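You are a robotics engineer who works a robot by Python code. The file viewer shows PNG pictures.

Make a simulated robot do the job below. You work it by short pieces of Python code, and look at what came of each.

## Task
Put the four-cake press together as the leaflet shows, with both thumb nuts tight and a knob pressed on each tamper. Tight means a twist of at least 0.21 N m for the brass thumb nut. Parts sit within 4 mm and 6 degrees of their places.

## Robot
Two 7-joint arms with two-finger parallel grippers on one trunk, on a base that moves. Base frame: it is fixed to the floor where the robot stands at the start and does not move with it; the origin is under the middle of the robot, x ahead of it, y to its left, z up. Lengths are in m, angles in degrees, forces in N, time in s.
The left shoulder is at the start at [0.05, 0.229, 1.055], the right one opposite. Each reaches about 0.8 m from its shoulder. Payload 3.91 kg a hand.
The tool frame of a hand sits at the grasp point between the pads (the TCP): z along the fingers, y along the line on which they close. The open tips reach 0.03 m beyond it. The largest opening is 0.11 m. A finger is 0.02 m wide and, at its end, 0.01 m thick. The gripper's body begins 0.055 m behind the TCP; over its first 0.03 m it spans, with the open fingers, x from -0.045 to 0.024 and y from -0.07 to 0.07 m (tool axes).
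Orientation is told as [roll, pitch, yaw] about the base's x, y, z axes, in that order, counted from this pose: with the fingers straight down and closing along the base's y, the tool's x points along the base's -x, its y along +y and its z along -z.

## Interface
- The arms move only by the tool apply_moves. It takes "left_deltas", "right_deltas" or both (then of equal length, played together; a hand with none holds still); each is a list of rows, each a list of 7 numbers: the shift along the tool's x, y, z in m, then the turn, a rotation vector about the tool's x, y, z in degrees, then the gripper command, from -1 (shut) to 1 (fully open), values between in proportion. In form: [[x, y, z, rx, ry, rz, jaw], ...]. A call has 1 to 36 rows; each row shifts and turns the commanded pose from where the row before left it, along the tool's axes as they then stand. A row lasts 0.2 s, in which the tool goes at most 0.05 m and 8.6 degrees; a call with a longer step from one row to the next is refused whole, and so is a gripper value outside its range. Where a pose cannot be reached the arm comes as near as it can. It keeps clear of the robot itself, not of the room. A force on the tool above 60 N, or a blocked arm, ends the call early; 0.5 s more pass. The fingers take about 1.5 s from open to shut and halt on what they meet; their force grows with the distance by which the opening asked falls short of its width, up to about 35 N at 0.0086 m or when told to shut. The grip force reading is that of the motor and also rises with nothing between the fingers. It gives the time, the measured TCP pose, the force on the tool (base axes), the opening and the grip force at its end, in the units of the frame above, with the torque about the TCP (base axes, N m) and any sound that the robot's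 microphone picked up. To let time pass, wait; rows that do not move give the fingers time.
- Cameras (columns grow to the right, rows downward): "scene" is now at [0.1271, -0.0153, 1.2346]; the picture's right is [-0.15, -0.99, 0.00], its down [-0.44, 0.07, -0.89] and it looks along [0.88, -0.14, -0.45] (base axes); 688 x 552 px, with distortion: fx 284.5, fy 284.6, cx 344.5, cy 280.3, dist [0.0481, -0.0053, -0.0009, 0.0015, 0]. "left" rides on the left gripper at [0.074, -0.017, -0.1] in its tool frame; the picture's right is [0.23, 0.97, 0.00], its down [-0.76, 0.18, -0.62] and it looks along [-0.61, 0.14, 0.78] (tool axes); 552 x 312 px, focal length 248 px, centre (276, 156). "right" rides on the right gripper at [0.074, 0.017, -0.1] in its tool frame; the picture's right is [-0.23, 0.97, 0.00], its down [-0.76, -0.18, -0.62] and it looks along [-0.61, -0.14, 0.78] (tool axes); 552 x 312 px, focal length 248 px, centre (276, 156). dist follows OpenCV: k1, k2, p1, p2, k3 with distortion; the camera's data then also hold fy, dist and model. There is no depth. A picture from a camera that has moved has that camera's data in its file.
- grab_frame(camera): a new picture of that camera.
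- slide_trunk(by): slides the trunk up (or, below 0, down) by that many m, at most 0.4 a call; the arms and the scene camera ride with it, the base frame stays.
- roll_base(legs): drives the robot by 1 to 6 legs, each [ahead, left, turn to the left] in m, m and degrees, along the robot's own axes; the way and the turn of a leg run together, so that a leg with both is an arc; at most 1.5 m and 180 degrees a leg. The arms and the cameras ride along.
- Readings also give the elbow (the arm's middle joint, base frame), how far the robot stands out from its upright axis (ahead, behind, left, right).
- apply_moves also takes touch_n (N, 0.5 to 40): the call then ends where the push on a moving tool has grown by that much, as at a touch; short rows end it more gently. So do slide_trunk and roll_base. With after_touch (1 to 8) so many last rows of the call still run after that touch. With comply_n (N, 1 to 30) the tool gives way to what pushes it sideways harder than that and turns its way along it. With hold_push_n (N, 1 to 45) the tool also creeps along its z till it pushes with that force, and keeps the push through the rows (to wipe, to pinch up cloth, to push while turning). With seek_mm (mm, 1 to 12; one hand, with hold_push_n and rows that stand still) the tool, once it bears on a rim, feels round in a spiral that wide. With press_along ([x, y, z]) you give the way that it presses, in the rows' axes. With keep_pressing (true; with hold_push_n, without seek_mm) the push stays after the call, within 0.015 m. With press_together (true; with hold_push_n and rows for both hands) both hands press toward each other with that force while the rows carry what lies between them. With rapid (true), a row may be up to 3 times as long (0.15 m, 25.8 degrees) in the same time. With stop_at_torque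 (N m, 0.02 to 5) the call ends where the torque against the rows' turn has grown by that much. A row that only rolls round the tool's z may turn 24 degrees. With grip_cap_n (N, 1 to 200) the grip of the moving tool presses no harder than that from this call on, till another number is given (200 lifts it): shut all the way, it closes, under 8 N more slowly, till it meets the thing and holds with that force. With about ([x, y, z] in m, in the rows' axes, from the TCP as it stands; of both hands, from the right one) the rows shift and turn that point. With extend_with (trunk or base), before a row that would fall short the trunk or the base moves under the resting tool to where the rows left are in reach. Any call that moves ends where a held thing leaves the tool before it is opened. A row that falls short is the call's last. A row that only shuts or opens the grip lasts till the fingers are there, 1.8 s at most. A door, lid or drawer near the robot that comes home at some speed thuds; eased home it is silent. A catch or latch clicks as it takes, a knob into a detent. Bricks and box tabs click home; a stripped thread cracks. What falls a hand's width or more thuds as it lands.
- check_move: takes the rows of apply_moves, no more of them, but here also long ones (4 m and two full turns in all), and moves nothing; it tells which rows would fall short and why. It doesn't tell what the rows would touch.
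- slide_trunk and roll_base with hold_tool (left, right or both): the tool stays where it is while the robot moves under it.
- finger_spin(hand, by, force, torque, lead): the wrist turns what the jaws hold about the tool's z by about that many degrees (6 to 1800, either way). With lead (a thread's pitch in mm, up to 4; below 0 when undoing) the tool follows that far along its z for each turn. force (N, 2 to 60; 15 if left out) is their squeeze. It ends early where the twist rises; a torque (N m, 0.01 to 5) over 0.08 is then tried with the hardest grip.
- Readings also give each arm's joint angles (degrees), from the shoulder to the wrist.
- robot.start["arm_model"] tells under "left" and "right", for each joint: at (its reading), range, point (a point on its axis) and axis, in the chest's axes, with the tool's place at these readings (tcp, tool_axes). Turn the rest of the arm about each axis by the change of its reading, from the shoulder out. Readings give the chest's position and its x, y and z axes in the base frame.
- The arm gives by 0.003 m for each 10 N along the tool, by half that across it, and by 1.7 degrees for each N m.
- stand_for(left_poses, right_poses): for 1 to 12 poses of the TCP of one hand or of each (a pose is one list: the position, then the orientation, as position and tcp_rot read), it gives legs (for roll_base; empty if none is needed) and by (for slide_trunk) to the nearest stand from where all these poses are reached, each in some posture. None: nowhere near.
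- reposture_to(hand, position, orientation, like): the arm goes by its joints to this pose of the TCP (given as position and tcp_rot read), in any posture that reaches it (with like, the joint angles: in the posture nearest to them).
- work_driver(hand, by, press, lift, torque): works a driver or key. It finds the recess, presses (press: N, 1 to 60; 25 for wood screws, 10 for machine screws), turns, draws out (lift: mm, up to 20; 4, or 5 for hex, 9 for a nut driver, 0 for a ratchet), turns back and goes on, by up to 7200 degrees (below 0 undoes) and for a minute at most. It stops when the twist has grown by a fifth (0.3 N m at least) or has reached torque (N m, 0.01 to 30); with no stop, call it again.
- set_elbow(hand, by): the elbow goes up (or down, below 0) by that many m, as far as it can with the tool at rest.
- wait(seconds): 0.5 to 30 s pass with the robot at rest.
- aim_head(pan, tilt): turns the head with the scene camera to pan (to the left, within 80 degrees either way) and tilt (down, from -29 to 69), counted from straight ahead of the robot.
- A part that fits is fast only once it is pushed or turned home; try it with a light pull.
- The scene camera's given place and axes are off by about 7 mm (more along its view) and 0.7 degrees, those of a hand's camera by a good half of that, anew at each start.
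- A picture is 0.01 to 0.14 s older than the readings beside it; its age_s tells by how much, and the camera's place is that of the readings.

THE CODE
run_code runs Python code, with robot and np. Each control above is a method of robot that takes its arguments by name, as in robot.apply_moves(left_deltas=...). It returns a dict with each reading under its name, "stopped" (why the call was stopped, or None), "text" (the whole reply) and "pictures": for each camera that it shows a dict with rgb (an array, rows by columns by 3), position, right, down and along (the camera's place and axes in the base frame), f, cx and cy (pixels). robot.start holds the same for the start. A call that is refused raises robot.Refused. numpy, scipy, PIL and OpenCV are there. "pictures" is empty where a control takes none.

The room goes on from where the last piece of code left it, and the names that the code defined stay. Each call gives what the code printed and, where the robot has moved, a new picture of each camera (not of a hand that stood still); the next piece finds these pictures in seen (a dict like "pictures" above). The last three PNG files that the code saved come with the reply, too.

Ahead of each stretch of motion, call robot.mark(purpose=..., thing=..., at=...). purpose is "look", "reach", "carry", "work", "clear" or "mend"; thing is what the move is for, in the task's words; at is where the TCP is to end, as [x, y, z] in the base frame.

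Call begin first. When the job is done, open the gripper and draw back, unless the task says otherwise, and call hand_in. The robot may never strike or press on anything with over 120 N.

Request:
begin()

```text
The code runs in /workdir/runs/start0.
t: 0.0
left_position: [0.3905, 0.5468, 1.043]
left_tcp_rot: [-0.1, -0.1, 0.0]
left_wrist_force: [0.0, 0.0, 0.1]
left_ft_torque: [-0.04, 0.0, 0.02]
left_grip_width: 0.1102
left_grasp_force: 0.1
left_joint angles: [118.7, 1.0, 91.4, 78.6, 61.5, 93.8, 99.8]
left_elbow: [0.3214, 0.2564, 1.2041]
right_position: [0.3706, -0.1914, 1.0757]
right_tcp_rot: [0.0, 0.0, 0.0]
right_wrist_force: [0.4, -0.5, 0.1]
right_ft_torque: [0.01, 0.0, -0.03]
right_grip_width: 0.11
right_grasp_force: 0.1
right_joint angles: [107.6, 46.0, -70.4, 109.4, -65.7, 115.2, -108.8]
right_elbow: [0.2657, -0.4364, 1.1314]
trunk travel left (down, up): [-0.275, 0.228]
robot x, y, heading: [0.0011, -0.0012, -0.2]
stands out: [0.435, 0.295, 0.616, 0.507]
chest position: [-0.0006, -0.0001, 1.0532]
chest axes: [[1.0, 0.0, 0.0], [0.0, 1.0, 0.0], [0.0, 0.0, 1.0]]
head pan, tilt: [-8.9, 26.7]
at 0 s; pictures: scene, right, left
```

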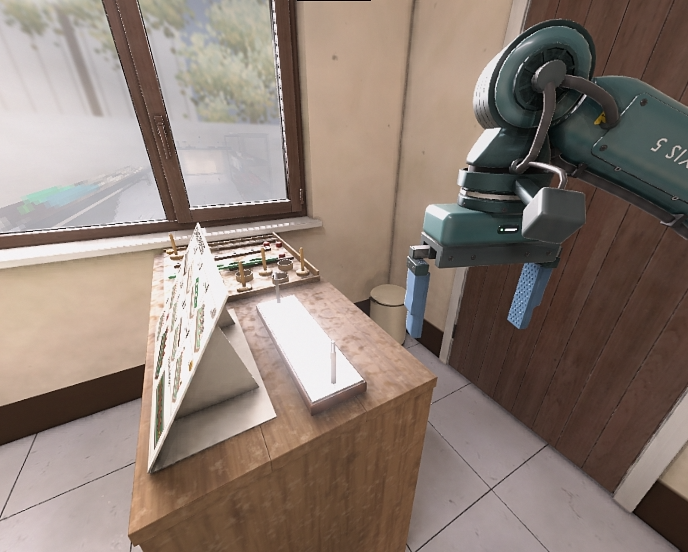

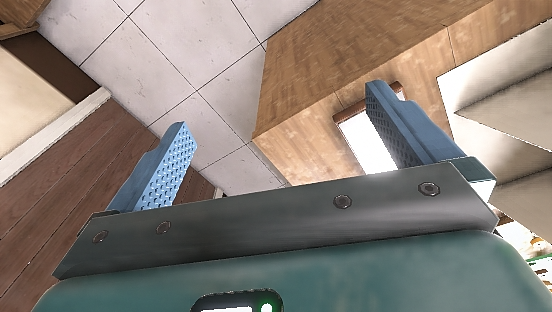

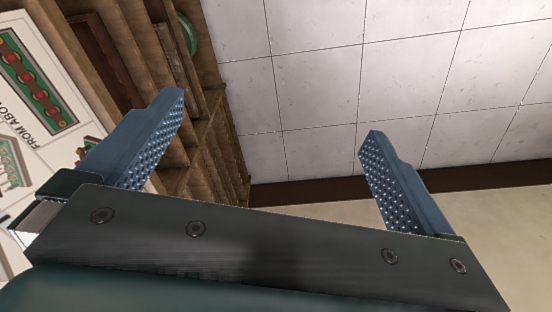

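```python
from PIL import Image
import cv2, json
print(robot.start.keys())
for k,p in robot.start['pictures'].items():
    print(k,{a:(b if a!='rgb' else b.shape) for a,b in p.items()})
print(robot.start['arm_model'])
def save(img,name,box=None,s=1):
    if isinstance(img,dict): img=img['rgb']
    im=Image.fromarray(np.asarray(img).astype(np.uint8))
    if box: im=im.crop(box)
    if s!=1: im=im.resize((int(im.width*s),int(im.height*s)),Image.BICUBIC)
    im.save(name)
P=robot.start['pictures']
save(P['scene'],'a.png',(120,200,460,500),4)
save(P['left'],'b.png',None,2)
save(P['scene'],'c.png',(150,215,340,315),7)
```

```text
dict_keys(['stopped', 'text', 't', 'left_position', 'left_tcp_rot', 'left_wrist_force', 'left_ft_torque', 'left_grip_width', 'left_grasp_force', 'left_joint angles', 'left_elbow', 'right_position', 'right_tcp_rot', 'right_wrist_force', 'right_ft_torque', 'right_grip_width', 'right_grasp_force', 'right_joint angles', 'right_elbow', 'trunk travel left (down, up)', 'robot x, y, heading', 'stands out', 'chest position', 'chest axes', 'head pan, tilt', 'pictures', 'arm_model'])
scene {'position': array([ 0.1271, -0.0153,  1.2346]), 'right': array([-0.1543, -0.988 ,  0.    ]), 'down': array([-0.4435,  0.0693, -0.8936]), 'along': array([ 0.8829, -0.1379, -0.4488]), 'f': 284.5, 'cx': 344.5, 'cy': 280.3, 'fy': 284.6, 'dist': array([ 0.0481, -0.0053, -0.0009,  0.0015,  0.    ]), 'model': 'radial', 'age_s': 0.03, 'rgb': (552, 688, 3)}
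right {'position': array([ 0.297 , -0.1749,  1.1747]), 'right': array([ 2.281e-01,  9.736e-01, -9.000e-04]), 'down': array([ 0.7615, -0.1778,  0.6233]), 'along': array([ 0.6067, -0.1429, -0.782 ]), 'f': 248.4, 'cx': 276.0, 'cy': 156.0, 'age_s': 0.05, 'rgb': (312, 552, 3)}
left {'position': array([0.3172, 0.5287, 1.1423]), 'right': array([-0.2272,  0.9738,  0.0011]), 'down': array([0.7614, 0.1769, 0.6237]), 'along': array([ 0.6072,  0.1425, -0.7817]), 'f': 248.4, 'cx': 276.0, 'cy': 156.0, 'age_s': 0.022, 'rgb': (312, 552, 3)}
{'left': {'at': [118.72, 0.96, 91.4, 78.62, 61.45, 93.76, 99.78], 'range': [[-66.0, 170.0], [-23.0, 147.0], [-147.0, 147.0], [2.0, 144.0], [-164.0, 164.0], [-115.0, 115.0], [-172.0, 172.0]], 'point': [[0.05, 0.1646, 0.0], [0.05, 0.229, 0.0], [0.1316, 0.2306, 0.0447], [0.3218, 0.2542, 0.1483], [0.3553, 0.345, 0.1642], [0.39, 0.5455, 0.1777], [0.39, 0.5455, 0.1227]], 'axis': [[0.0, -1.0, 0.0], [-0.4805, 0.0, 0.877], [-0.8769, -0.0167, -0.4804], [-0.4807, 0.0244, 0.8765], [-0.1702, -0.9832, -0.0659], [-0.9853, 0.1706, 0.0001], [0.0, -0.0004, 1.0]], 'slides': [False, False, False, False, False, False, False], 'tcp': [0.39, 0.5456, -0.0123], 'tool_axes': [[-1.0, 0.0007, 0.0], [0.0007, 1.0, 0.0004], [0.0, 0.0004, -1.0]]}, 'right': {'at': [107.62, 45.96, -70.38, 109.42, -65.65, 115.16, -108.85], 'range': [[-66.0, 170.0], [-23.0, 147.0], [-147.0, 147.0], [2.0, 144.0], [-164.0, 164.0], [-115.0, 115.0], [-172.0, 172.0]], 'point': [[0.05, -0.1646, 0.0], [0.05, -0.229, 0.0], [0.1116, -0.2959, 0.0196], [0.2663, -0.4388, 0.0757], [0.3104, -0.3657, 0.124], [0.3701, -0.191, 0.2108], [0.3701, -0.191, 0.1558]], 'axis': [[0.0, -1.0, 0.0], [0.3027, 0.0, -0.9531], [0.6625, -0.7189, 0.2104], [-0.5152, -0.2335, 0.8246], [0.2925, 0.8565, 0.4252], [-0.9464, 0.3231, 0.0001],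 [0.0, 0.0001, -1.0]], 'slides': [False, False, False, False, False, False, False], 'tcp': [0.3701, -0.191, 0.0208], 'tool_axes': [[-1.0, 0.0001, 0.0], [0.0001, 1.0, 0.0001], [0.0, 0.0001, -1.0]]}}
at 0 s; pictures: a.png, b.png, c.png
```

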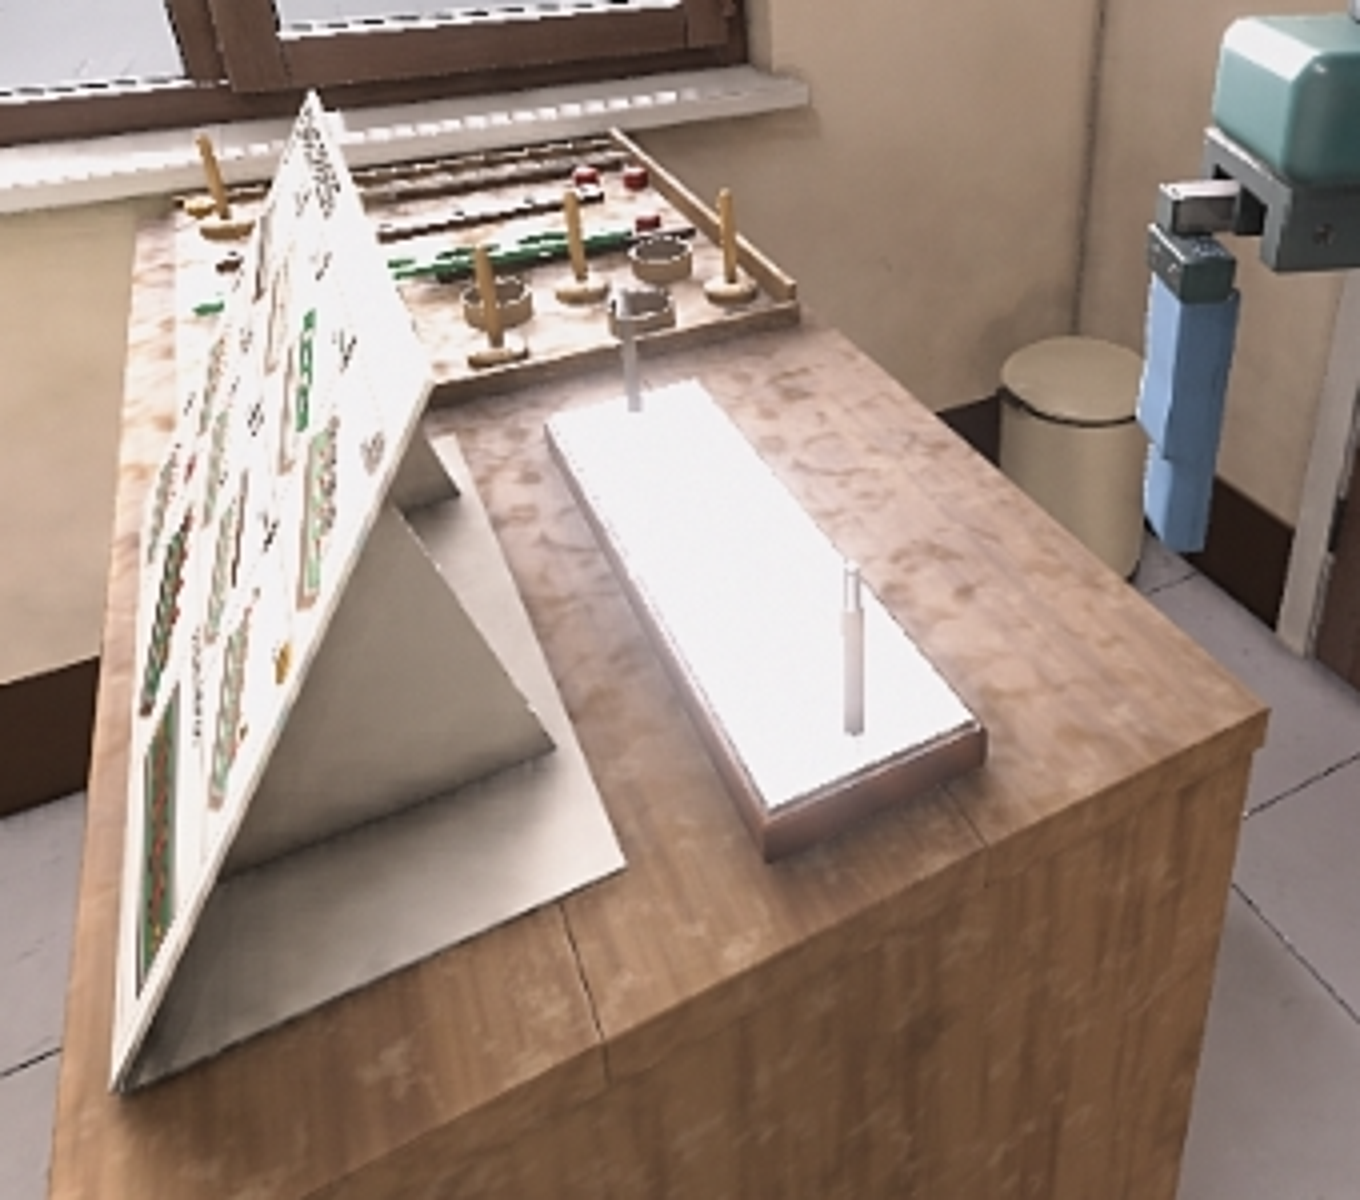

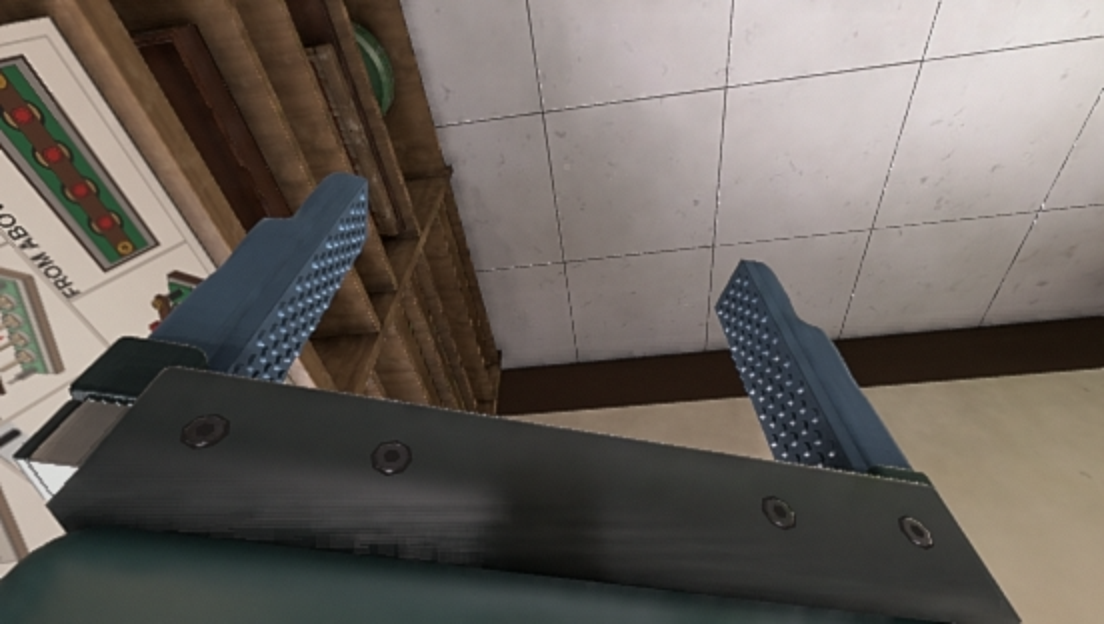

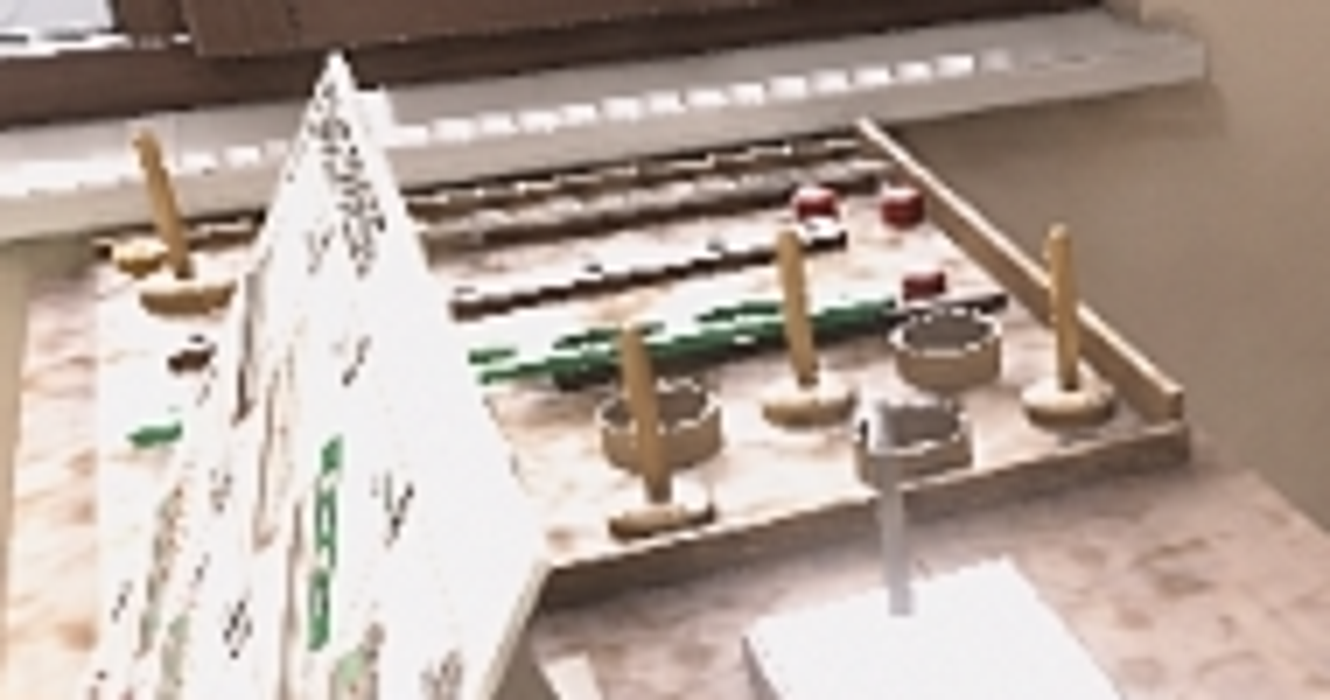

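```python
from scipy.spatial.transform import Rotation as Rot
def Kd(p):
    K=np.array([[p['f'],0,p['cx']],[0,p.get('fy',p['f']),p['cy']],[0,0,1.]])
    d=np.array(p['dist'],float) if 'dist' in p else np.zeros(5)
    return K,d
def Rc(p):
    R=np.array([p['right'],p['down'],p['along']],float).T
    u,_,vt=np.linalg.svd(R); return u@vt
def ray(p,u,v):
    K,d=Kd(p)
    n=cv2.undistortPointsIter(np.array([[[u,v]]],float),K,d,None,None,(3,50,1e-9))[0,0]
    r=Rc(p)@np.array([n[0],n[1],1.]); return np.array(p['position'],float), r/np.linalg.norm(r)
def onz(p,u,v,z):
    o,r=ray(p,u,v); return o+r*(z-o[2])/r[2]
def proj(p,X):
    K,d=Kd(p); X=np.atleast_2d(np.array(X,float))
    Xc=(X-p['position'])@Rc(p)
    return cv2.projectPoints(Xc,np.zeros(3),np.zeros(3),K,d)[0][:,0]
def tri(obs):
    A=np.zeros((3,3));b=np.zeros(3);rs=[]
    for p,u,v in obs:
        o,r=ray(p,u,v);M=np.eye(3)-np.outer(r,r);A+=M;b+=M@o;rs.append((o,M))
    X=np.linalg.solve(A,b)
    return X,[float(np.linalg.norm(M@(X-o))) for o,M in rs]
np.set_printoptions(precision=4,suppress=True,linewidth=160)
S0=P['scene'];R0=P['right'];L0=P['left']
print(tri([(S0,437,377.5),(R0,252,138)]))
print(tri([(S0,276,416),(R0,436,77)]))
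X,_=tri([(S0,437,377.5),(R0,252,138)]); zt=X[2]
for n,uv in dict(corner=(437,377.5),nearleft=(128,537),farleft=(154,255),trayR=(320,279),trayfarR=(273,233),base1=(312,415),base2=(366,391),base3=(257,310),leaf=(149,473),leaf2=(276,416),post1=(333,384),post2=(279,302)).items():
    print(n,onz(S0,*uv,zt))
for n,uv in dict(bin=(388,345),wall_corner=(410,335),door=(447,368),doorR=(630,512),wallL=(0,445),wallL2=(140,398),tablefoot=(407,549)).items():
    print(n,onz(S0,*uv,0))
for uv in [(250,184),(500,178),(225,86)]:
    print(onz(L0,*uv,0))
save(R0,'b.png',None,2)
```

```text
(array([ 0.5623, -0.2887,  0.758 ]), [0.001611739171964251, 0.0016117391719641804])
(array([0.5151, 0.0556, 0.758 ]), [0.0009113331054644162, 0.0009113331054645443])
corner [ 0.5607 -0.2894  0.758 ]
nearleft [0.367  0.2352 0.758 ]
farleft [1.4406 0.6348 0.758 ]
trayR [ 1.0895 -0.0722  0.758 ]
trayfarR [1.7025 0.1401 0.758 ]
base1 [ 0.5073 -0.0116  0.758 ]
base2 [ 0.5471 -0.1263  0.758 ]
base3 [0.9047 0.1361 0.758 ]
leaf [0.4474 0.245  0.758 ]
leaf2 [0.5162 0.0561 0.758 ]
post1 [ 0.5763 -0.0602  0.758 ]
post2 [0.9427 0.0718 0.758 ]
bin [ 1.5657 -0.532   0.    ]
wall_corner [ 1.6461 -0.7142  0.    ]
door [ 1.3125 -0.8172  0.    ]
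doorR [ 0.5581 -1.121   0.    ]
wallL [1.2019 1.3423 0.    ]
wallL2 [1.3659 0.8739 0.    ]
tablefoot [ 0.5634 -0.2917  0.    ]
[1.468  0.6259 0.    ]
[1.0569 2.1606 0.    ]
[0.8412 0.4007 0.    ]
at 0 s; pictures: b.png
```

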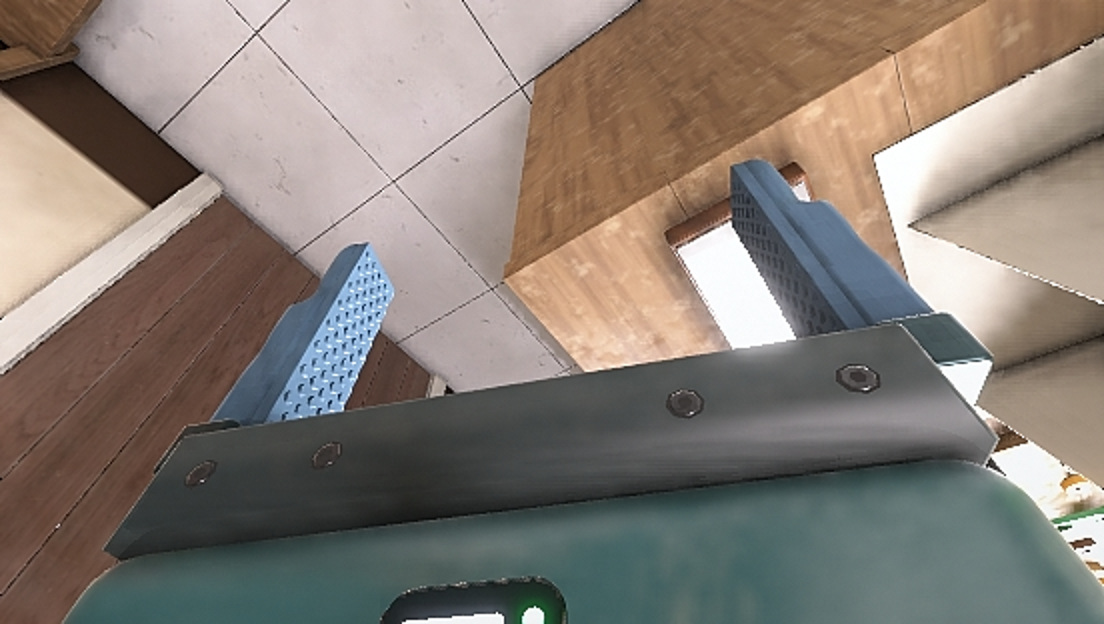

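```python
robot.mark(purpose="look",thing="floor round the bench",at=[0.3706,-0.1914,1.0757])
r=robot.aim_head(pan=-55,tilt=55)
print(r['text']); 
S1=r['pictures']['scene'] if 'scene' in r['pictures'] else robot.grab_frame(camera='scene')['pictures']['scene']
save(S1,'a.png',None,1.5)
r=robot.aim_head(pan=55,tilt=45)
S2=r['pictures']['scene'] if 'scene' in r['pictures'] else robot.grab_frame(camera='scene')['pictures']['scene']
save(S2,'b.png',None,1.5)
```

```text
t: 1.5
left_position: [0.3905, 0.5468, 1.043]
left_tcp_rot: [-0.1, -0.1, 0.0]
left_wrist_force: [1.0, -0.2, -0.3]
left_ft_torque: [0.0, -0.02, 0.01]
left_grip_width: 0.1102
left_grasp_force: 0.0
left_joint angles: [118.7, 1.0, 91.4, 78.6, 61.5, 93.8, 99.8]
left_elbow: [0.3214, 0.2564, 1.2041]
right_position: [0.3706, -0.1914, 1.0757]
right_tcp_rot: [0.0, 0.0, 0.0]
right_wrist_force: [-0.6, -1.0, -0.1]
right_ft_torque: [0.02, 0.03, 0.02]
right_grip_width: 0.11
right_grasp_force: 0.0
right_joint angles: [107.6, 46.0, -70.4, 109.4, -65.7, 115.2, -108.8]
right_elbow: [0.2657, -0.4364, 1.1314]
trunk travel left (down, up): [-0.275, 0.228]
robot x, y, heading: [0.0011, -0.0012, -0.2]
stands out: [0.435, 0.295, 0.616, 0.507]
chest position: [-0.0006, -0.0001, 1.0532]
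chest axes: [[1.0, 0.0, 0.0], [0.0, 1.0, 0.0], [0.0, 0.0, 1.0]]
head pan, tilt: [-54.9, 55.0]
at 4 s; pictures: scene, a.png, b.png
```

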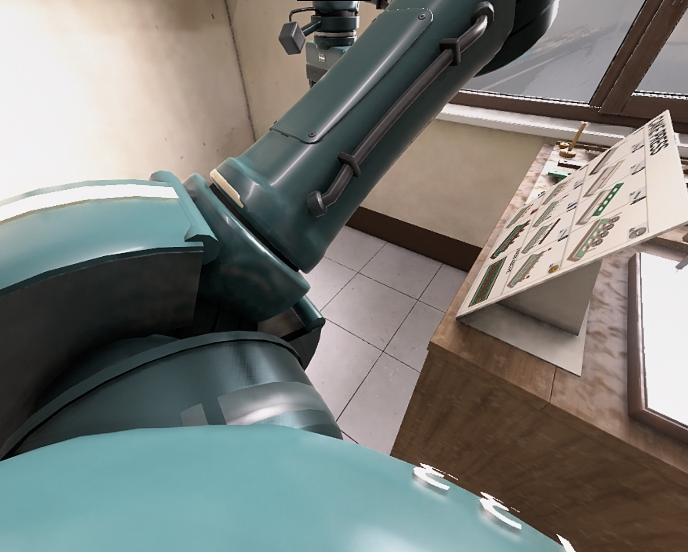

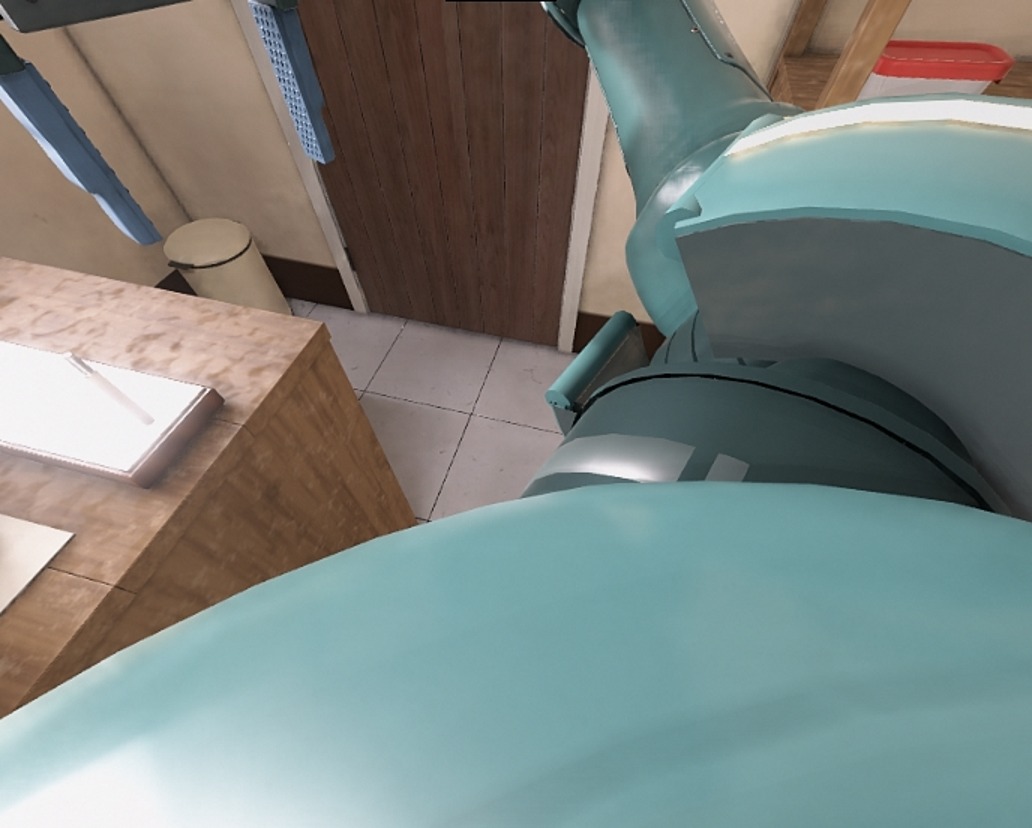

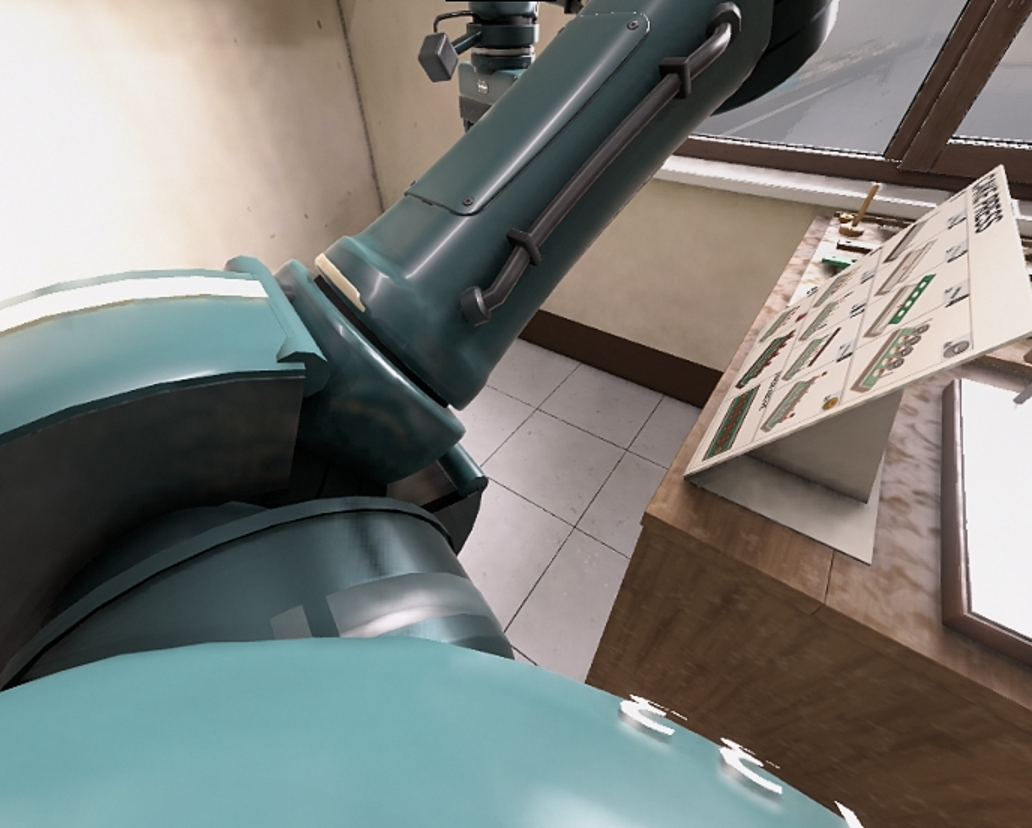

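```python
TH=np.radians(20.4); U=np.array([np.cos(TH),np.sin(TH),0]); V=np.array([-np.sin(TH),np.cos(TH),0]); Z=np.array([0,0,1.])
def uvz(X): X=np.array(X); return np.array([X@U,X@V,X[2]])
def W(u,v,z): return u*U+v*V+z*Z
for n,uv in dict(door1=(366,312),door2=(572,352),bin=(290,315),wall=(300,300)).items():
    print(n,uvz(onz(S1,uv[0]/1.5,uv[1]/1.5,0)))
for n,uv in dict(corner=(326,322)).items():
    print(n,uvz(onz(S1,uv[0]/1.5,uv[1]/1.5,0.758)))
for n,uv in dict(w1=(520,340),w2=(700,408)).items():
    print(n,uvz(onz(S2,uv[0]/1.5,uv[1]/1.5,0)))
print('leaf top far',uvz(tri([(S0,198,222.5),(S2,1001/1.5,165/1.5)])[0]),tri([(S0,198,222.5),(S2,1001/1.5,165/1.5)])[1])
print('leaf bottom near',uvz(onz(S2,685/1.5,476/1.5,0.76)),uvz(onz(S0,149,473,0.76)))
print('corner',uvz(onz(S2,644/1.5,511/1.5,0.758)),uvz(onz(S2,815/1.5,217/1.5,0.758)))
o,r=ray(S0,228,296); print('near top', uvz(o+r*(0.505-o@U)/(r@U)))
print(S1['position'],S2['position'])
save(S2,'a.png',(450,100,688,330),5)
```

```text
door1 [ 0.9946 -1.2578  0.    ]
door2 [ 0.1355 -1.2529  0.    ]
bin [ 1.2787 -1.1601  0.    ]
wall [ 1.2886 -1.2527  0.    ]
corner [ 0.437  -0.4755  0.758 ]
w1 [1.5569 1.0288 0.    ]
w2 [1.5719 0.1523 0.    ]
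leaf top far [ 0.8571 -0.0841  1.0514] [0.002002515258770413, 0.0020025152587704598]
leaf bottom near [0.5047 0.0556 0.76  ] [0.5031 0.0731 0.76  ]
corner [0.4262 0.0779 0.758 ] [1.5441 0.0768 0.758 ]
near top [ 0.505  -0.0872  1.0311]
[ 0.0735 -0.0628  1.1902] [0.0792 0.0714 1.2046]
at 4 s; pictures: a.png
```

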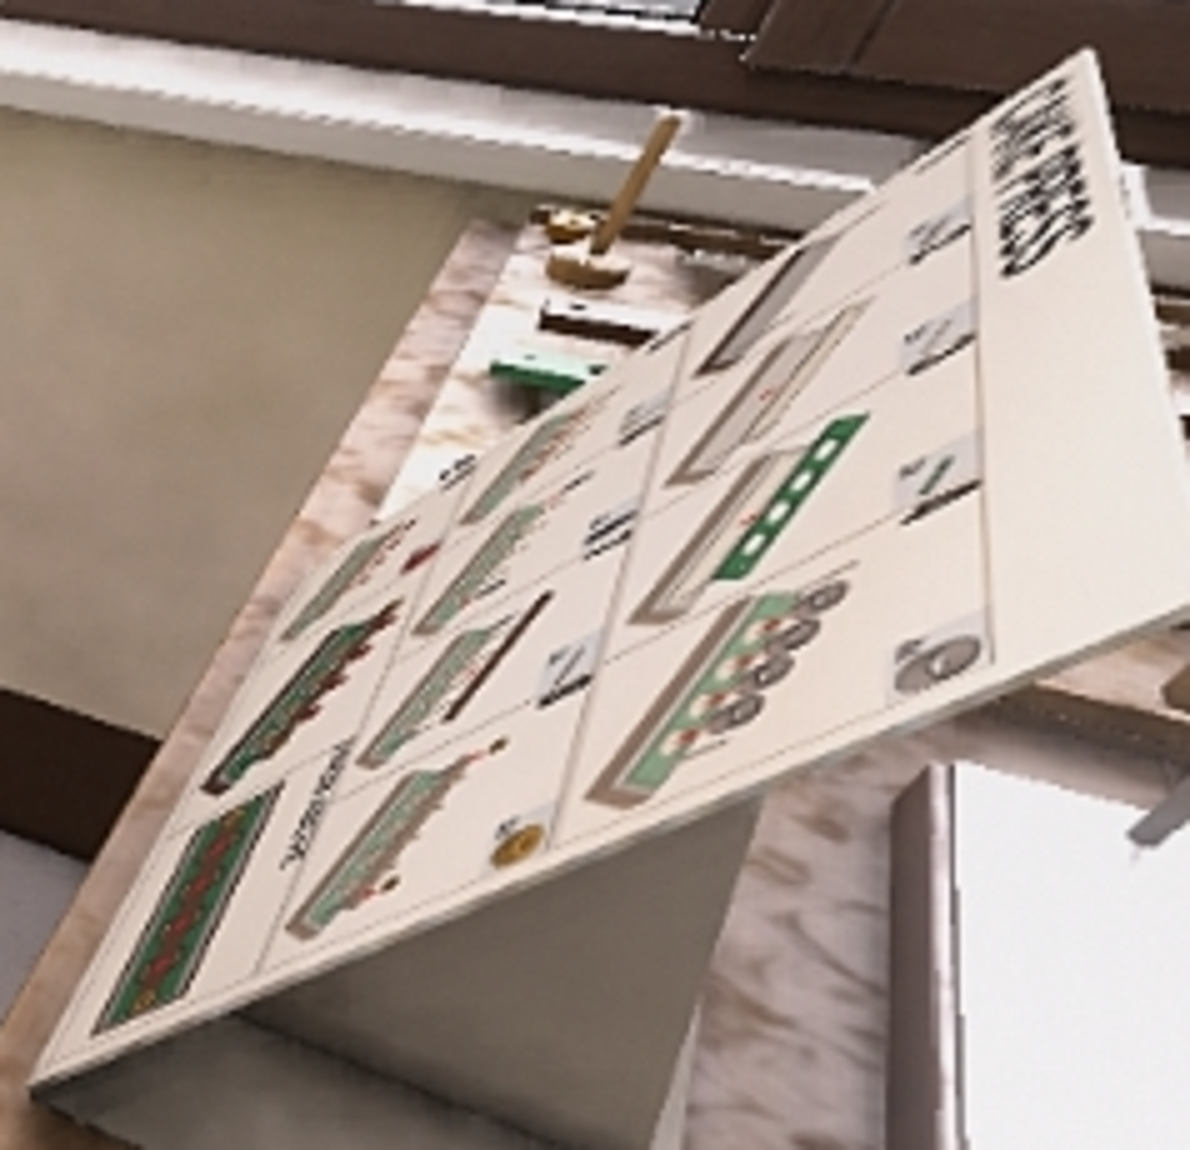

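```python
import time
def q(l=None,r=None):
    kw={}
    if l: kw['left_poses']=[list(map(float,W(*p[:3])))+[0,0,float(p[3])] for p in l]
    if r: kw['right_poses']=[list(map(float,W(*p[:3])))+[0,0,float(p[3])] for p in r]
    t=time.time()
    a=robot.stand_for(**kw); print(a['text'],{k:v for k,v in a.items() if k not in('text','pictures')},round(time.time()-t,1)); return a
a=q(l=[(0.5,-0.25,0.82,20),(0.87,-0.25,0.82,20)])
a=q(r=[(0.5,-0.25,0.82,-70),(0.87,-0.25,0.82,-70)])
a=q(l=[(1.4,-0.4,0.8,-70)])
a=q(r=[(1.4,-0.4,0.8,-70)])
a=q(l=[(1.4,0.0,0.8,-70)])
a=q(l=[(1.1,-0.4,0.8,-70)])
```

```text
legs: [[0.675, -0.6, 0.0]]
by: 0.0 {'stopped': None, 'legs': [[0.675, -0.6, 0.0]], 'by': 0.0} 0.3
legs: [[0.45, 0.6, 0.0], [0.0, 0.0, 15.0]]
by: 0.0 {'stopped': None, 'legs': [[0.45, 0.6, 0.0], [0.0, 0.0, 15.0]], 'by': 0.0} 0.2
legs: [[1.05, -0.45, 0.0]]
by: 0.0 {'stopped': None, 'legs': [[1.05, -0.45, 0.0]], 'by': 0.0} 0.2
legs: [[1.2, -0.375, 0.0], [0.0, 0.0, 90.0]]
by: 0.0 {'stopped': None, 'legs': [[1.2, -0.375, 0.0], [0.0, 0.0, 90.0]], 'by': 0.0} 0.2
legs: [[0.675, 0.675, 0.0], [0.0, 0.0, -60.0]]
by: 0.0 {'stopped': None, 'legs': [[0.675, 0.675, 0.0], [0.0, 0.0, -60.0]], 'by': 0.0} 0.2
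legs: [[0.825, -0.525, 0.0]]
by: 0.0 {'stopped': None, 'legs': [[0.825, -0.525, 0.0]], 'by': 0.0} 0.2
at 4 s; pictures: scene
```

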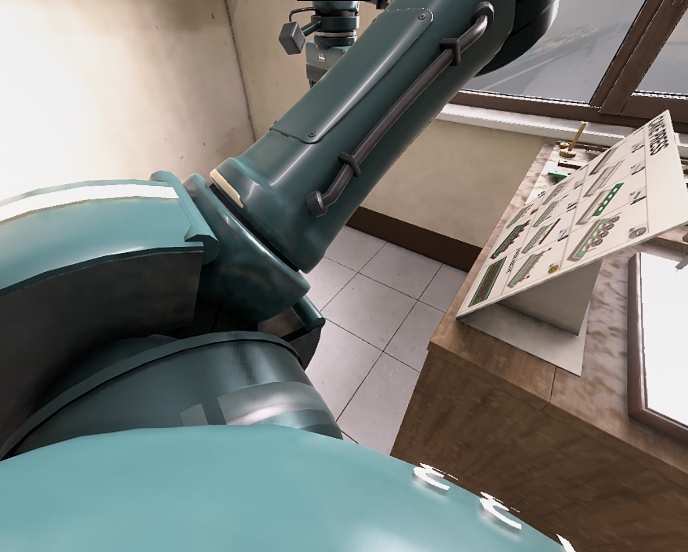

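```python
for n,uv in dict(t1=(185,300),t2=(662,522),t3=(808,410),t4=(1068,408),r1=(660,450),r2=(912,465),r3=(945,368),k1=(816,210),k2=(902,212),k3=(922,290),nut=(140,262),greenL=(130,438),greenR=(890,312),brownL=(170,362),brownR=(842,238),dark=(1003,300),farbarR=(880,175),trayNR=(1188,455),trayFR=(865,135),trayFL=(100,250)).items():
    print(n,uvz(onz(S0,150+uv[0]/7-0.5,215+uv[1]/7-0.5,0.772)))
```

```text
t1 [1.4551 0.0093 0.772 ]
t2 [ 1.026  -0.1787  0.772 ]
t3 [ 1.1185 -0.2748  0.772 ]
t4 [ 1.0522 -0.3989  0.772 ]
r1 [ 1.1072 -0.1947  0.772 ]
r2 [ 1.0266 -0.3032  0.772 ]
r3 [ 1.1364 -0.3578  0.772 ]
k1 [ 1.4358 -0.3673  0.772 ]
k2 [ 1.4036 -0.4175  0.772 ]
k3 [ 1.2581 -0.3841  0.772 ]
nut [1.5398 0.0313 0.772 ]
greenL [1.2543 0.0402 0.772 ]
greenR [ 1.2328 -0.3559  0.772 ]
brownL [1.3548 0.0197 0.772 ]
brownR [ 1.3731 -0.3672  0.772 ]
dark [ 1.218  -0.4223  0.772 ]
farbarR [ 1.4879 -0.4281  0.772 ]
trayNR [ 0.9678 -0.4319  0.772 ]
trayFR [ 1.5859 -0.4466  0.772 ]
trayFL [1.5757 0.0526 0.772 ]
at 4 s; pictures: none, as the robot has not moved
```

```python
from scipy.spatial.transform import Slerp
from scipy.interpolate import PchipInterpolator
RD=np.diag([-1.,1,-1])
def R_of(rpy): return Rot.from_euler('xyz',rpy,degrees=True).as_matrix()@RD
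def rpy_of(R): return Rot.from_matrix(R@RD).as_euler('xyz',degrees=True)
ST={}
JAW={'left':1.0,'right':1.0}
LOG=[]
def upd(r):
    for k,v in r.items():
        if k not in('pictures','text'): ST[k]=v
    LOG.append(r); return r
upd(r)
def pose(h): return np.array(ST[h+'_position'],float),R_of(ST[h+'_tcp_rot'])
def brief(r,h=None):
    print('t',r.get('t'),'stopped:',r.get('stopped'))
    for hh in ([h] if h else ['left','right']):
        print(' ',hh,'uvz',uvz(r[hh+'_position']),'rot',r[hh+'_tcp_rot'],'F',r[hh+'_wrist_force'],'T',r[hh+'_ft_torque'],'w',r[hh+'_grip_width'],'g',r[hh+'_grasp_force'],'q',r[hh+'_joint angles'],'elb',uvz(r[hh+'_elbow']))
    known=('t:','left_','right_','trunk travel','robot x','stands out','chest ','head pan')
    for l in r['text'].split('\n'):
        if not l.startswith(known): print('  >',l)
def path(p0,R0,wps,vmax=0.04,wmax=7.5,n=None,smooth=True):
    """wps: list of (pos,R). returns list of (pos,R) samples; rounded corners, eased ends"""
    ps=[np.array(p0,float)]+[np.array(w[0],float) for w in wps]; Rs=[R0]+[w[1] for w in wps]
    d=[max(np.linalg.norm(ps[i+1]-ps[i])/vmax,np.degrees(Rot.from_matrix(Rs[i].T@Rs[i+1]).magnitude())/wmax,1e-3) for i in range(len(wps))]
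    s=np.r_[0,np.cumsum(d)]
    f=PchipInterpolator(s,np.array([uvz(p) for p in ps]),axis=0) if smooth and len(wps)>1 else (lambda t: np.array([np.interp(t,s,np.array([uvz(p) for p in ps])[:,k]) for k in range(3)]).T)
    sl=Slerp(s,Rot.from_matrix(Rs))
    tt=np.linspace(0,s[-1],600); PP=np.array(f(tt)); RR=sl(np.clip(tt,0,s[-1]))
    c=np.maximum(np.linalg.norm(np.diff(PP,axis=0),axis=1)/vmax,np.degrees((RR[:-1].inv()*RR[1:]).magnitude())/wmax)+1e-9
    L=np.r_[0,np.cumsum(c)]
    N=n or int(np.ceil(L[-1]+(1.0 if L[-1]>1.5 else 0)))
    N=max(N,1)
    w=np.ones(N)
    if N>=3: w[0]=0.55; w[-1]=0.45
    fr=np.cumsum(w)/w.sum()
    ts=np.clip(np.interp(fr*L[-1],L,tt),0,s[-1]); ts[-1]=s[-1]
    return [(W(*np.array(f(t))),sl(t).as_matrix()) for t in ts]
def rows_of(p0,R0,samples,jaws):
    rows=[];p,R=p0,R0
    if np.isscalar(jaws): jaws=[jaws]*len(samples)
    for (q_,Q),j in zip(samples,jaws):
        rows.append([float(x) for x in np.r_[R.T@(q_-p),Rot.from_matrix(R.T@Q).as_rotvec(degrees=True),j]]); p,R=q_,Q
    return rows
def jw(width): return float(np.clip(width/0.055-1,-1,1))
def mkrows(h,wps,jaw=None,vmax=0.04,wmax=7.5,n=None,jaw_from=0.0,hold=0,start=None,smooth=True):
    p0,R0=start if start is not None else pose(h)
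    sm=path(p0,R0,wps,vmax,wmax,n,smooth); sm+= [sm[-1]]*hold
    j0=JAW[h]; j1=j0 if jaw is None else jaw
    js=[j1 if (i+1)/len(sm)>jaw_from else j0 for i in range(len(sm))]
    return rows_of(p0,R0,sm,js)
def run(h,rows,**kw):
    r=None
    for i in range(0,len(rows),36):
        r=upd(robot.apply_moves(**{h+'_deltas':rows[i:i+36]},**kw)); JAW[h]=rows[i:i+36][-1][6]
        if r['stopped']: break
    return r
def chk(h,rows):
    a=robot.check_move(**{h+'_deltas':rows[:36]}); print(len(rows),'rows:',a['text']); return a
def go(h,wps,jaw=None,vmax=0.04,wmax=7.5,n=None,jaw_from=0.0,hold=0,smooth=True,**kw):
    r=run(h,mkrows(h,wps,jaw,vmax,wmax,n,jaw_from,hold,smooth=smooth),**kw); brief(r,h); return r
def mark(p,t,at): robot.mark(purpose=p,thing=t,at=[round(float(x),4) for x in at])
def grab(c): return robot.grab_frame(camera=c)['pictures'][c]
# camera in tool
CT={}
for h,Pc in(('left',L0),('right',R0)):
    p_,R_=np.array(robot.start[h+'_position']),R_of(robot.start[h+'_tcp_rot'])
    CT[h]=(R_.T@(Pc['position']-p_),R_.T@Rc(Pc)); print(h,CT[h])
def tool_for_cam(h,c,along,right):
    a=along/np.linalg.norm(along); x=right-a*(a@right); x/=np.linalg.norm(x); Rw=np.array([x,np.cross(a,x),a]).T
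    R=Rw@CT[h][1].T; return c-R@CT[h][0],R
def el(deg,az=0): 
    a=np.radians(az); return np.cos(np.radians(deg))*(-V*np.cos(a)+U*np.sin(a))-np.sin(np.radians(deg))*Z
nL=0.88*V+0.47*Z; CL=W(0.69,-0.01,0.90)
LP=[]
for c,e in((W(0.66,0.17,1.07),8),(W(0.66,0.19,1.01),14),(W(0.66,0.215,0.96),22)):
    p_,R_=tool_for_cam('left',c,el(e,4),U); LP.append((p_,R_))
    tips=[p_+R_@np.array([0,s*0.065,0.03]) for s in(-1,1)]; body=[p_+R_@np.array([-0.045,s*0.07,z]) for s in(-1,1) for z in(-0.055,-0.12)]
    print(uvz(p_),rpy_of(R_),[round((t-CL)@nL,3) for t in tips+body],uvz(p_-0.19*R_[:,2]))
chk('left',mkrows('left',LP))
```

```text
Traceback (most recent call last):
  File "code7", line 14, in <module>
    upd(r)
    ~~~^^^
  File "code7", line 11, in upd
    for k,v in r.items():
               ^^^^^^^
AttributeError: 'numpy.ndarray' object has no attribute 'items'. Did you mean: 'item'?
at 4 s; pictures: none, as the robot has not moved
```

```python
upd(robot.start)
def pose(h): return np.array(ST[h+'_position'],float),R_of(ST[h+'_tcp_rot'])
def brief(r,h=None):
    print('t',r.get('t'),'stopped:',r.get('stopped'))
    for hh in ([h] if h else ['left','right']):
        print(' ',hh,'uvz',uvz(r[hh+'_position']),'rot',r[hh+'_tcp_rot'],'F',r[hh+'_wrist_force'],'T',r[hh+'_ft_torque'],'w',r[hh+'_grip_width'],'g',r[hh+'_grasp_force'],'q',r[hh+'_joint angles'],'elb',uvz(r[hh+'_elbow']))
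    known=('t:','left_','right_','trunk travel','robot x','stands out','chest ','head pan')
    for l in r['text'].split('\n'):
        if not l.startswith(known): print('  >',l)
def path(p0,R0,wps,vmax=0.04,wmax=7.5,n=None,smooth=True):
    ps=[np.array(p0,float)]+[np.array(w[0],float) for w in wps]; Rs=[R0]+[w[1] for w in wps]
    d=[max(np.linalg.norm(ps[i+1]-ps[i])/vmax,np.degrees(Rot.from_matrix(Rs[i].T@Rs[i+1]).magnitude())/wmax,1e-3) for i in range(len(wps))]
    s=np.r_[0,np.cumsum(d)]
    A=np.array([uvz(p) for p in ps])
    f=PchipInterpolator(s,A,axis=0) if smooth and len(wps)>1 else (lambda t: np.array([np.interp(t,s,A[:,k]) for k in range(3)]).T)
    sl=Slerp(s,Rot.from_matrix(np.array(Rs)))
    tt=np.linspace(0,s[-1],600); PP=np.array(f(tt)); RR=sl(np.clip(tt,0,s[-1]))
    c=np.maximum(np.linalg.norm(np.diff(PP,axis=0),axis=1)/vmax,np.degrees((RR[:-1].inv()*RR[1:]).magnitude())/wmax)+1e-9
    L=np.r_[0,np.cumsum(c)]
    N=n or int(np.ceil(L[-1]+(1.0 if L[-1]>1.5 else 0)))
    N=max(N,1)
    w=np.ones(N)
    if N>=3: w[0]=0.55; w[-1]=0.45
    fr=np.cumsum(w)/w.sum()
    ts=np.clip(np.interp(fr*L[-1],L,tt),0,s[-1]); ts[-1]=s[-1]
    return [(W(*np.array(f(t))),sl(t).as_matrix()) for t in ts]
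def rows_of(p0,R0,samples,jaws):
    rows=[];p,R=p0,R0
    if np.isscalar(jaws): jaws=[jaws]*len(samples)
    for (q_,Q),j in zip(samples,jaws):
        rows.append([float(x) for x in np.r_[R.T@(q_-p),Rot.from_matrix(R.T@Q).as_rotvec(degrees=True),j]]); p,R=q_,Q
    return rows
def jw(width): return float(np.clip(width/0.055-1,-1,1))
def mkrows(h,wps,jaw=None,vmax=0.04,wmax=7.5,n=None,jaw_from=0.0,hold=0,start=None,smooth=True):
    p0,R0=start if start is not None else pose(h)
    sm=path(p0,R0,wps,vmax,wmax,n,smooth); sm+= [sm[-1]]*hold
    j0=JAW[h]; j1=j0 if jaw is None else jaw
    js=[j1 if (i+1)/len(sm)>jaw_from else j0 for i in range(len(sm))]
    return rows_of(p0,R0,sm,js)
def run(h,rows,**kw):
    r=None
    for i in range(0,len(rows),36):
        r=upd(robot.apply_moves(**{h+'_deltas':rows[i:i+36]},**kw)); JAW[h]=rows[i:i+36][-1][6]
        if r['stopped']: break
    return r
def chk(h,rows):
    a=robot.check_move(**{h+'_deltas':rows[:36]}); print(len(rows),'rows:',a['text']); return a
def go(h,wps,jaw=None,vmax=0.04,wmax=7.5,n=None,jaw_from=0.0,hold=0,smooth=True,**kw):
    r=run(h,mkrows(h,wps,jaw,vmax,wmax,n,jaw_from,hold,smooth=smooth),**kw); brief(r,h); return r
def mark(p,t,at): robot.mark(purpose=p,thing=t,at=[round(float(x),4) for x in at])
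def grab(c): return robot.grab_frame(camera=c)['pictures'][c]
CT={}
for h,Pc in(('left',L0),('right',P['right'])):
    p_,R_=np.array(robot.start[h+'_position']),R_of(robot.start[h+'_tcp_rot'])
    CT[h]=(R_.T@(Pc['position']-p_),R_.T@Rc(Pc)); print(h,CT[h])
def tool_for_cam(h,c,along,right):
    a=along/np.linalg.norm(along); x=right-a*(a@right); x/=np.linalg.norm(x); Rw=np.array([x,np.cross(a,x),a]).T
    R=Rw@CT[h][1].T; return c-R@CT[h][0],R
def el(deg,az=0): 
    a=np.radians(az); return np.cos(np.radians(deg))*(-V*np.cos(a)+U*np.sin(a))-np.sin(np.radians(deg))*Z
nL=0.88*V+0.47*Z; CL=W(0.69,-0.01,0.90)
LP=[]
for c,e in((W(0.66,0.17,1.07),8),(W(0.66,0.19,1.01),14),(W(0.66,0.215,0.96),22)):
    p_,R_=tool_for_cam('left',c,el(e,4),U); LP.append((p_,R_))
    tips=[p_+R_@np.array([0,s*0.065,0.03]) for s in(-1,1)]; body=[p_+R_@np.array([-0.045,s*0.07,z]) for s in(-1,1) for z in(-0.055,-0.12)]
    print(uvz(p_),rpy_of(R_),[round((t-CL)@nL,3) for t in tips+body],uvz(p_-0.19*R_[:,2]))
chk('left',mkrows('left',LP))
```

```text
left (array([ 0.0731, -0.0183, -0.0994]), array([[ 0.2272, -0.7625, -0.6058],
       [ 0.9738,  0.1758,  0.1439],
       [-0.0032, -0.6227,  0.7825]]))
right (array([ 0.0736,  0.0165, -0.099 ]), array([[-0.2281, -0.7615, -0.6067],
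       [ 0.9736, -0.1778, -0.1429],
       [ 0.0009, -0.6233,  0.782 ]]))
[0.6695 0.0473 1.0498] [ 12.6979 -41.9529 -83.9871] [np.float64(0.093), np.float64(0.092), np.float64(0.159), np.float64(0.221), np.float64(0.158), np.float64(0.219)] [0.6598 0.1777 1.1876]
[0.6693 0.0701 0.977 ] [ 10.828  -36.1169 -82.8865] [np.float64(0.082), np.float64(0.077), np.float64(0.14), np.float64(0.199), np.float64(0.136), np.float64(0.195)] [0.6598 0.1853 1.1278]
[0.6689 0.1008 0.9106] [  8.6702 -28.3109 -81.8981] [np.float64(0.081), np.float64(0.073), np.float64(0.129), np.float64(0.184), np.float64(0.12), np.float64(0.175)] [0.6599 0.1939 1.076 ]
18 rows: every row is in reach
at 4 s; pictures: scene
```

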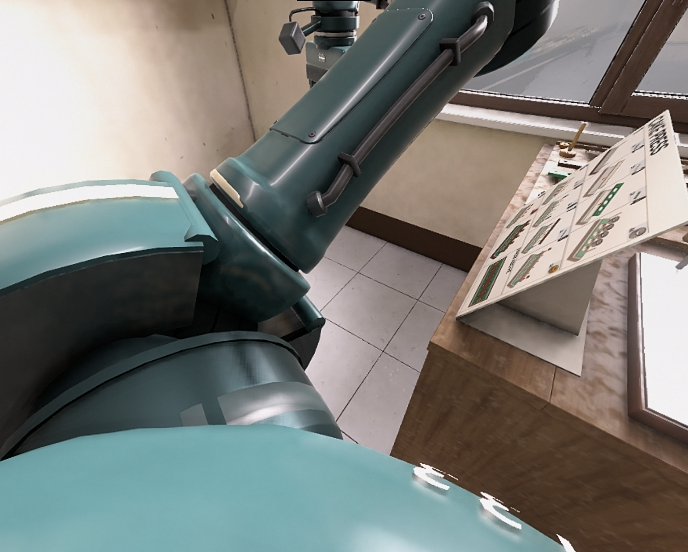

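```python
mark('look','leaflet',LP[2][0])
LV=[]
r=go('left',[LP[2]]); LV.append(r['pictures']['left'])
save(np.rot90(LV[0]['rgb'],2),'a.png',None,2.5)
```

```text
t 6.9 stopped: None
  left uvz [0.6685 0.0992 0.9096] rot [8.6, -28.1, -81.8] F [0.1, -0.3, -0.1] T [0.0, -0.07, 0.03] w 0.1102 g 0.0 q [110.3, -7.4, 122.8, 66.1, 85.3, 85.5, 47.3] elb [0.396  0.0717 1.1533]
  > left joints allow a turn about the tool's z of: [220.0, -120.0]
Traceback (most recent call last):
  File "code9", line 4, in <module>
    r=go('left',[LP[2]]); LV.append(r['pictures']['left'])
                                    ~~~~~~~~~~~~~^^^^^^^^
KeyError: 'left'
at 7 s; pictures: scene, left
```

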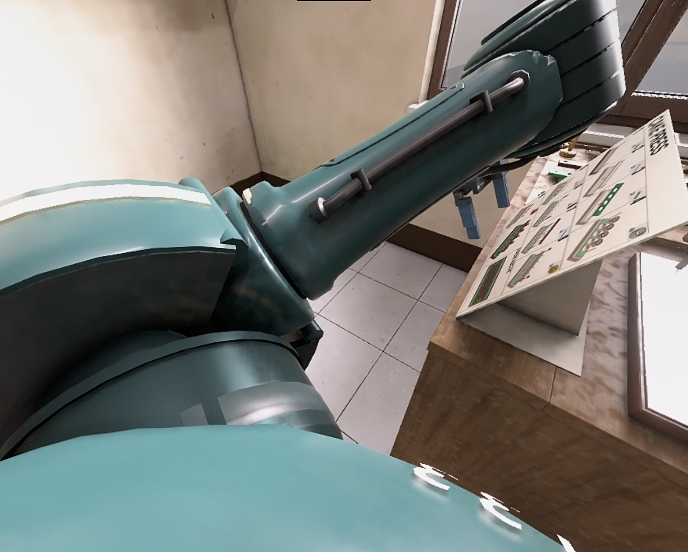

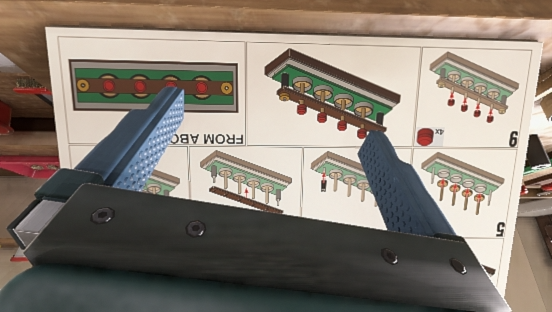

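```python
def grabn(c,n=4):
    ps=[grab(c) for _ in range(n)]
    p=dict(ps[-1]); p['rgb']=np.clip(np.mean([q_['rgb'].astype(float) for q_ in ps],0)+0.5,0,255).astype(np.uint8); return p
LV=[grabn('left',2)]
print({k:v for k,v in LV[0].items() if k!='rgb'})
mark('look','leaflet',LP[0][0])
r=go('left',[LP[1]]); LV.append(grabn('left',2))
r=go('left',[LP[0]]); LV.append(grabn('left',2))
for i,nm in enumerate('abc'): save(np.rot90(LV[i]['rgb'],2),nm+'.png',(0,90,552,312),3)
```

```text
{'position': array([0.5455, 0.4319, 0.9611]), 'right': array([0.9145, 0.404 , 0.0203]), 'down': array([ 0.1345, -0.3508,  0.9268]), 'along': array([ 0.3814, -0.8449, -0.3752]), 'f': 248.4, 'cx': 276.0, 'cy': 156.0, 'age_s': 0.049}
t 8.0 stopped: None
  left uvz [0.6675 0.0719 0.9778] rot [11.0, -36.4, -83.1] F [0.0, 0.2, -0.5] T [0.03, 0.0, -0.05] w 0.1102 g 0.0 q [116.5, -7.1, 124.2, 64.7, 87.5, 91.5, 51.8] elb [0.3824 0.0795 1.1814]
  > left joints allow a turn about the tool's z of: [220.0, -120.0]
t 9.1 stopped: None
  left uvz [0.6725 0.0477 1.0499] rot [12.6, -41.5, -84.2] F [0.2, 0.3, 0.2] T [0.05, 0.01, 0.0] w 0.1102 g 0.1 q [121.3, -5.9, 124.6, 58.4, 88.9, 96.3, 60.5] elb [0.3729 0.088  1.206 ]
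  > left joints allow a turn about the tool's z of: [230.0, -110.0]
at 9 s; pictures: scene, left, a.png, b.png, c.png
```

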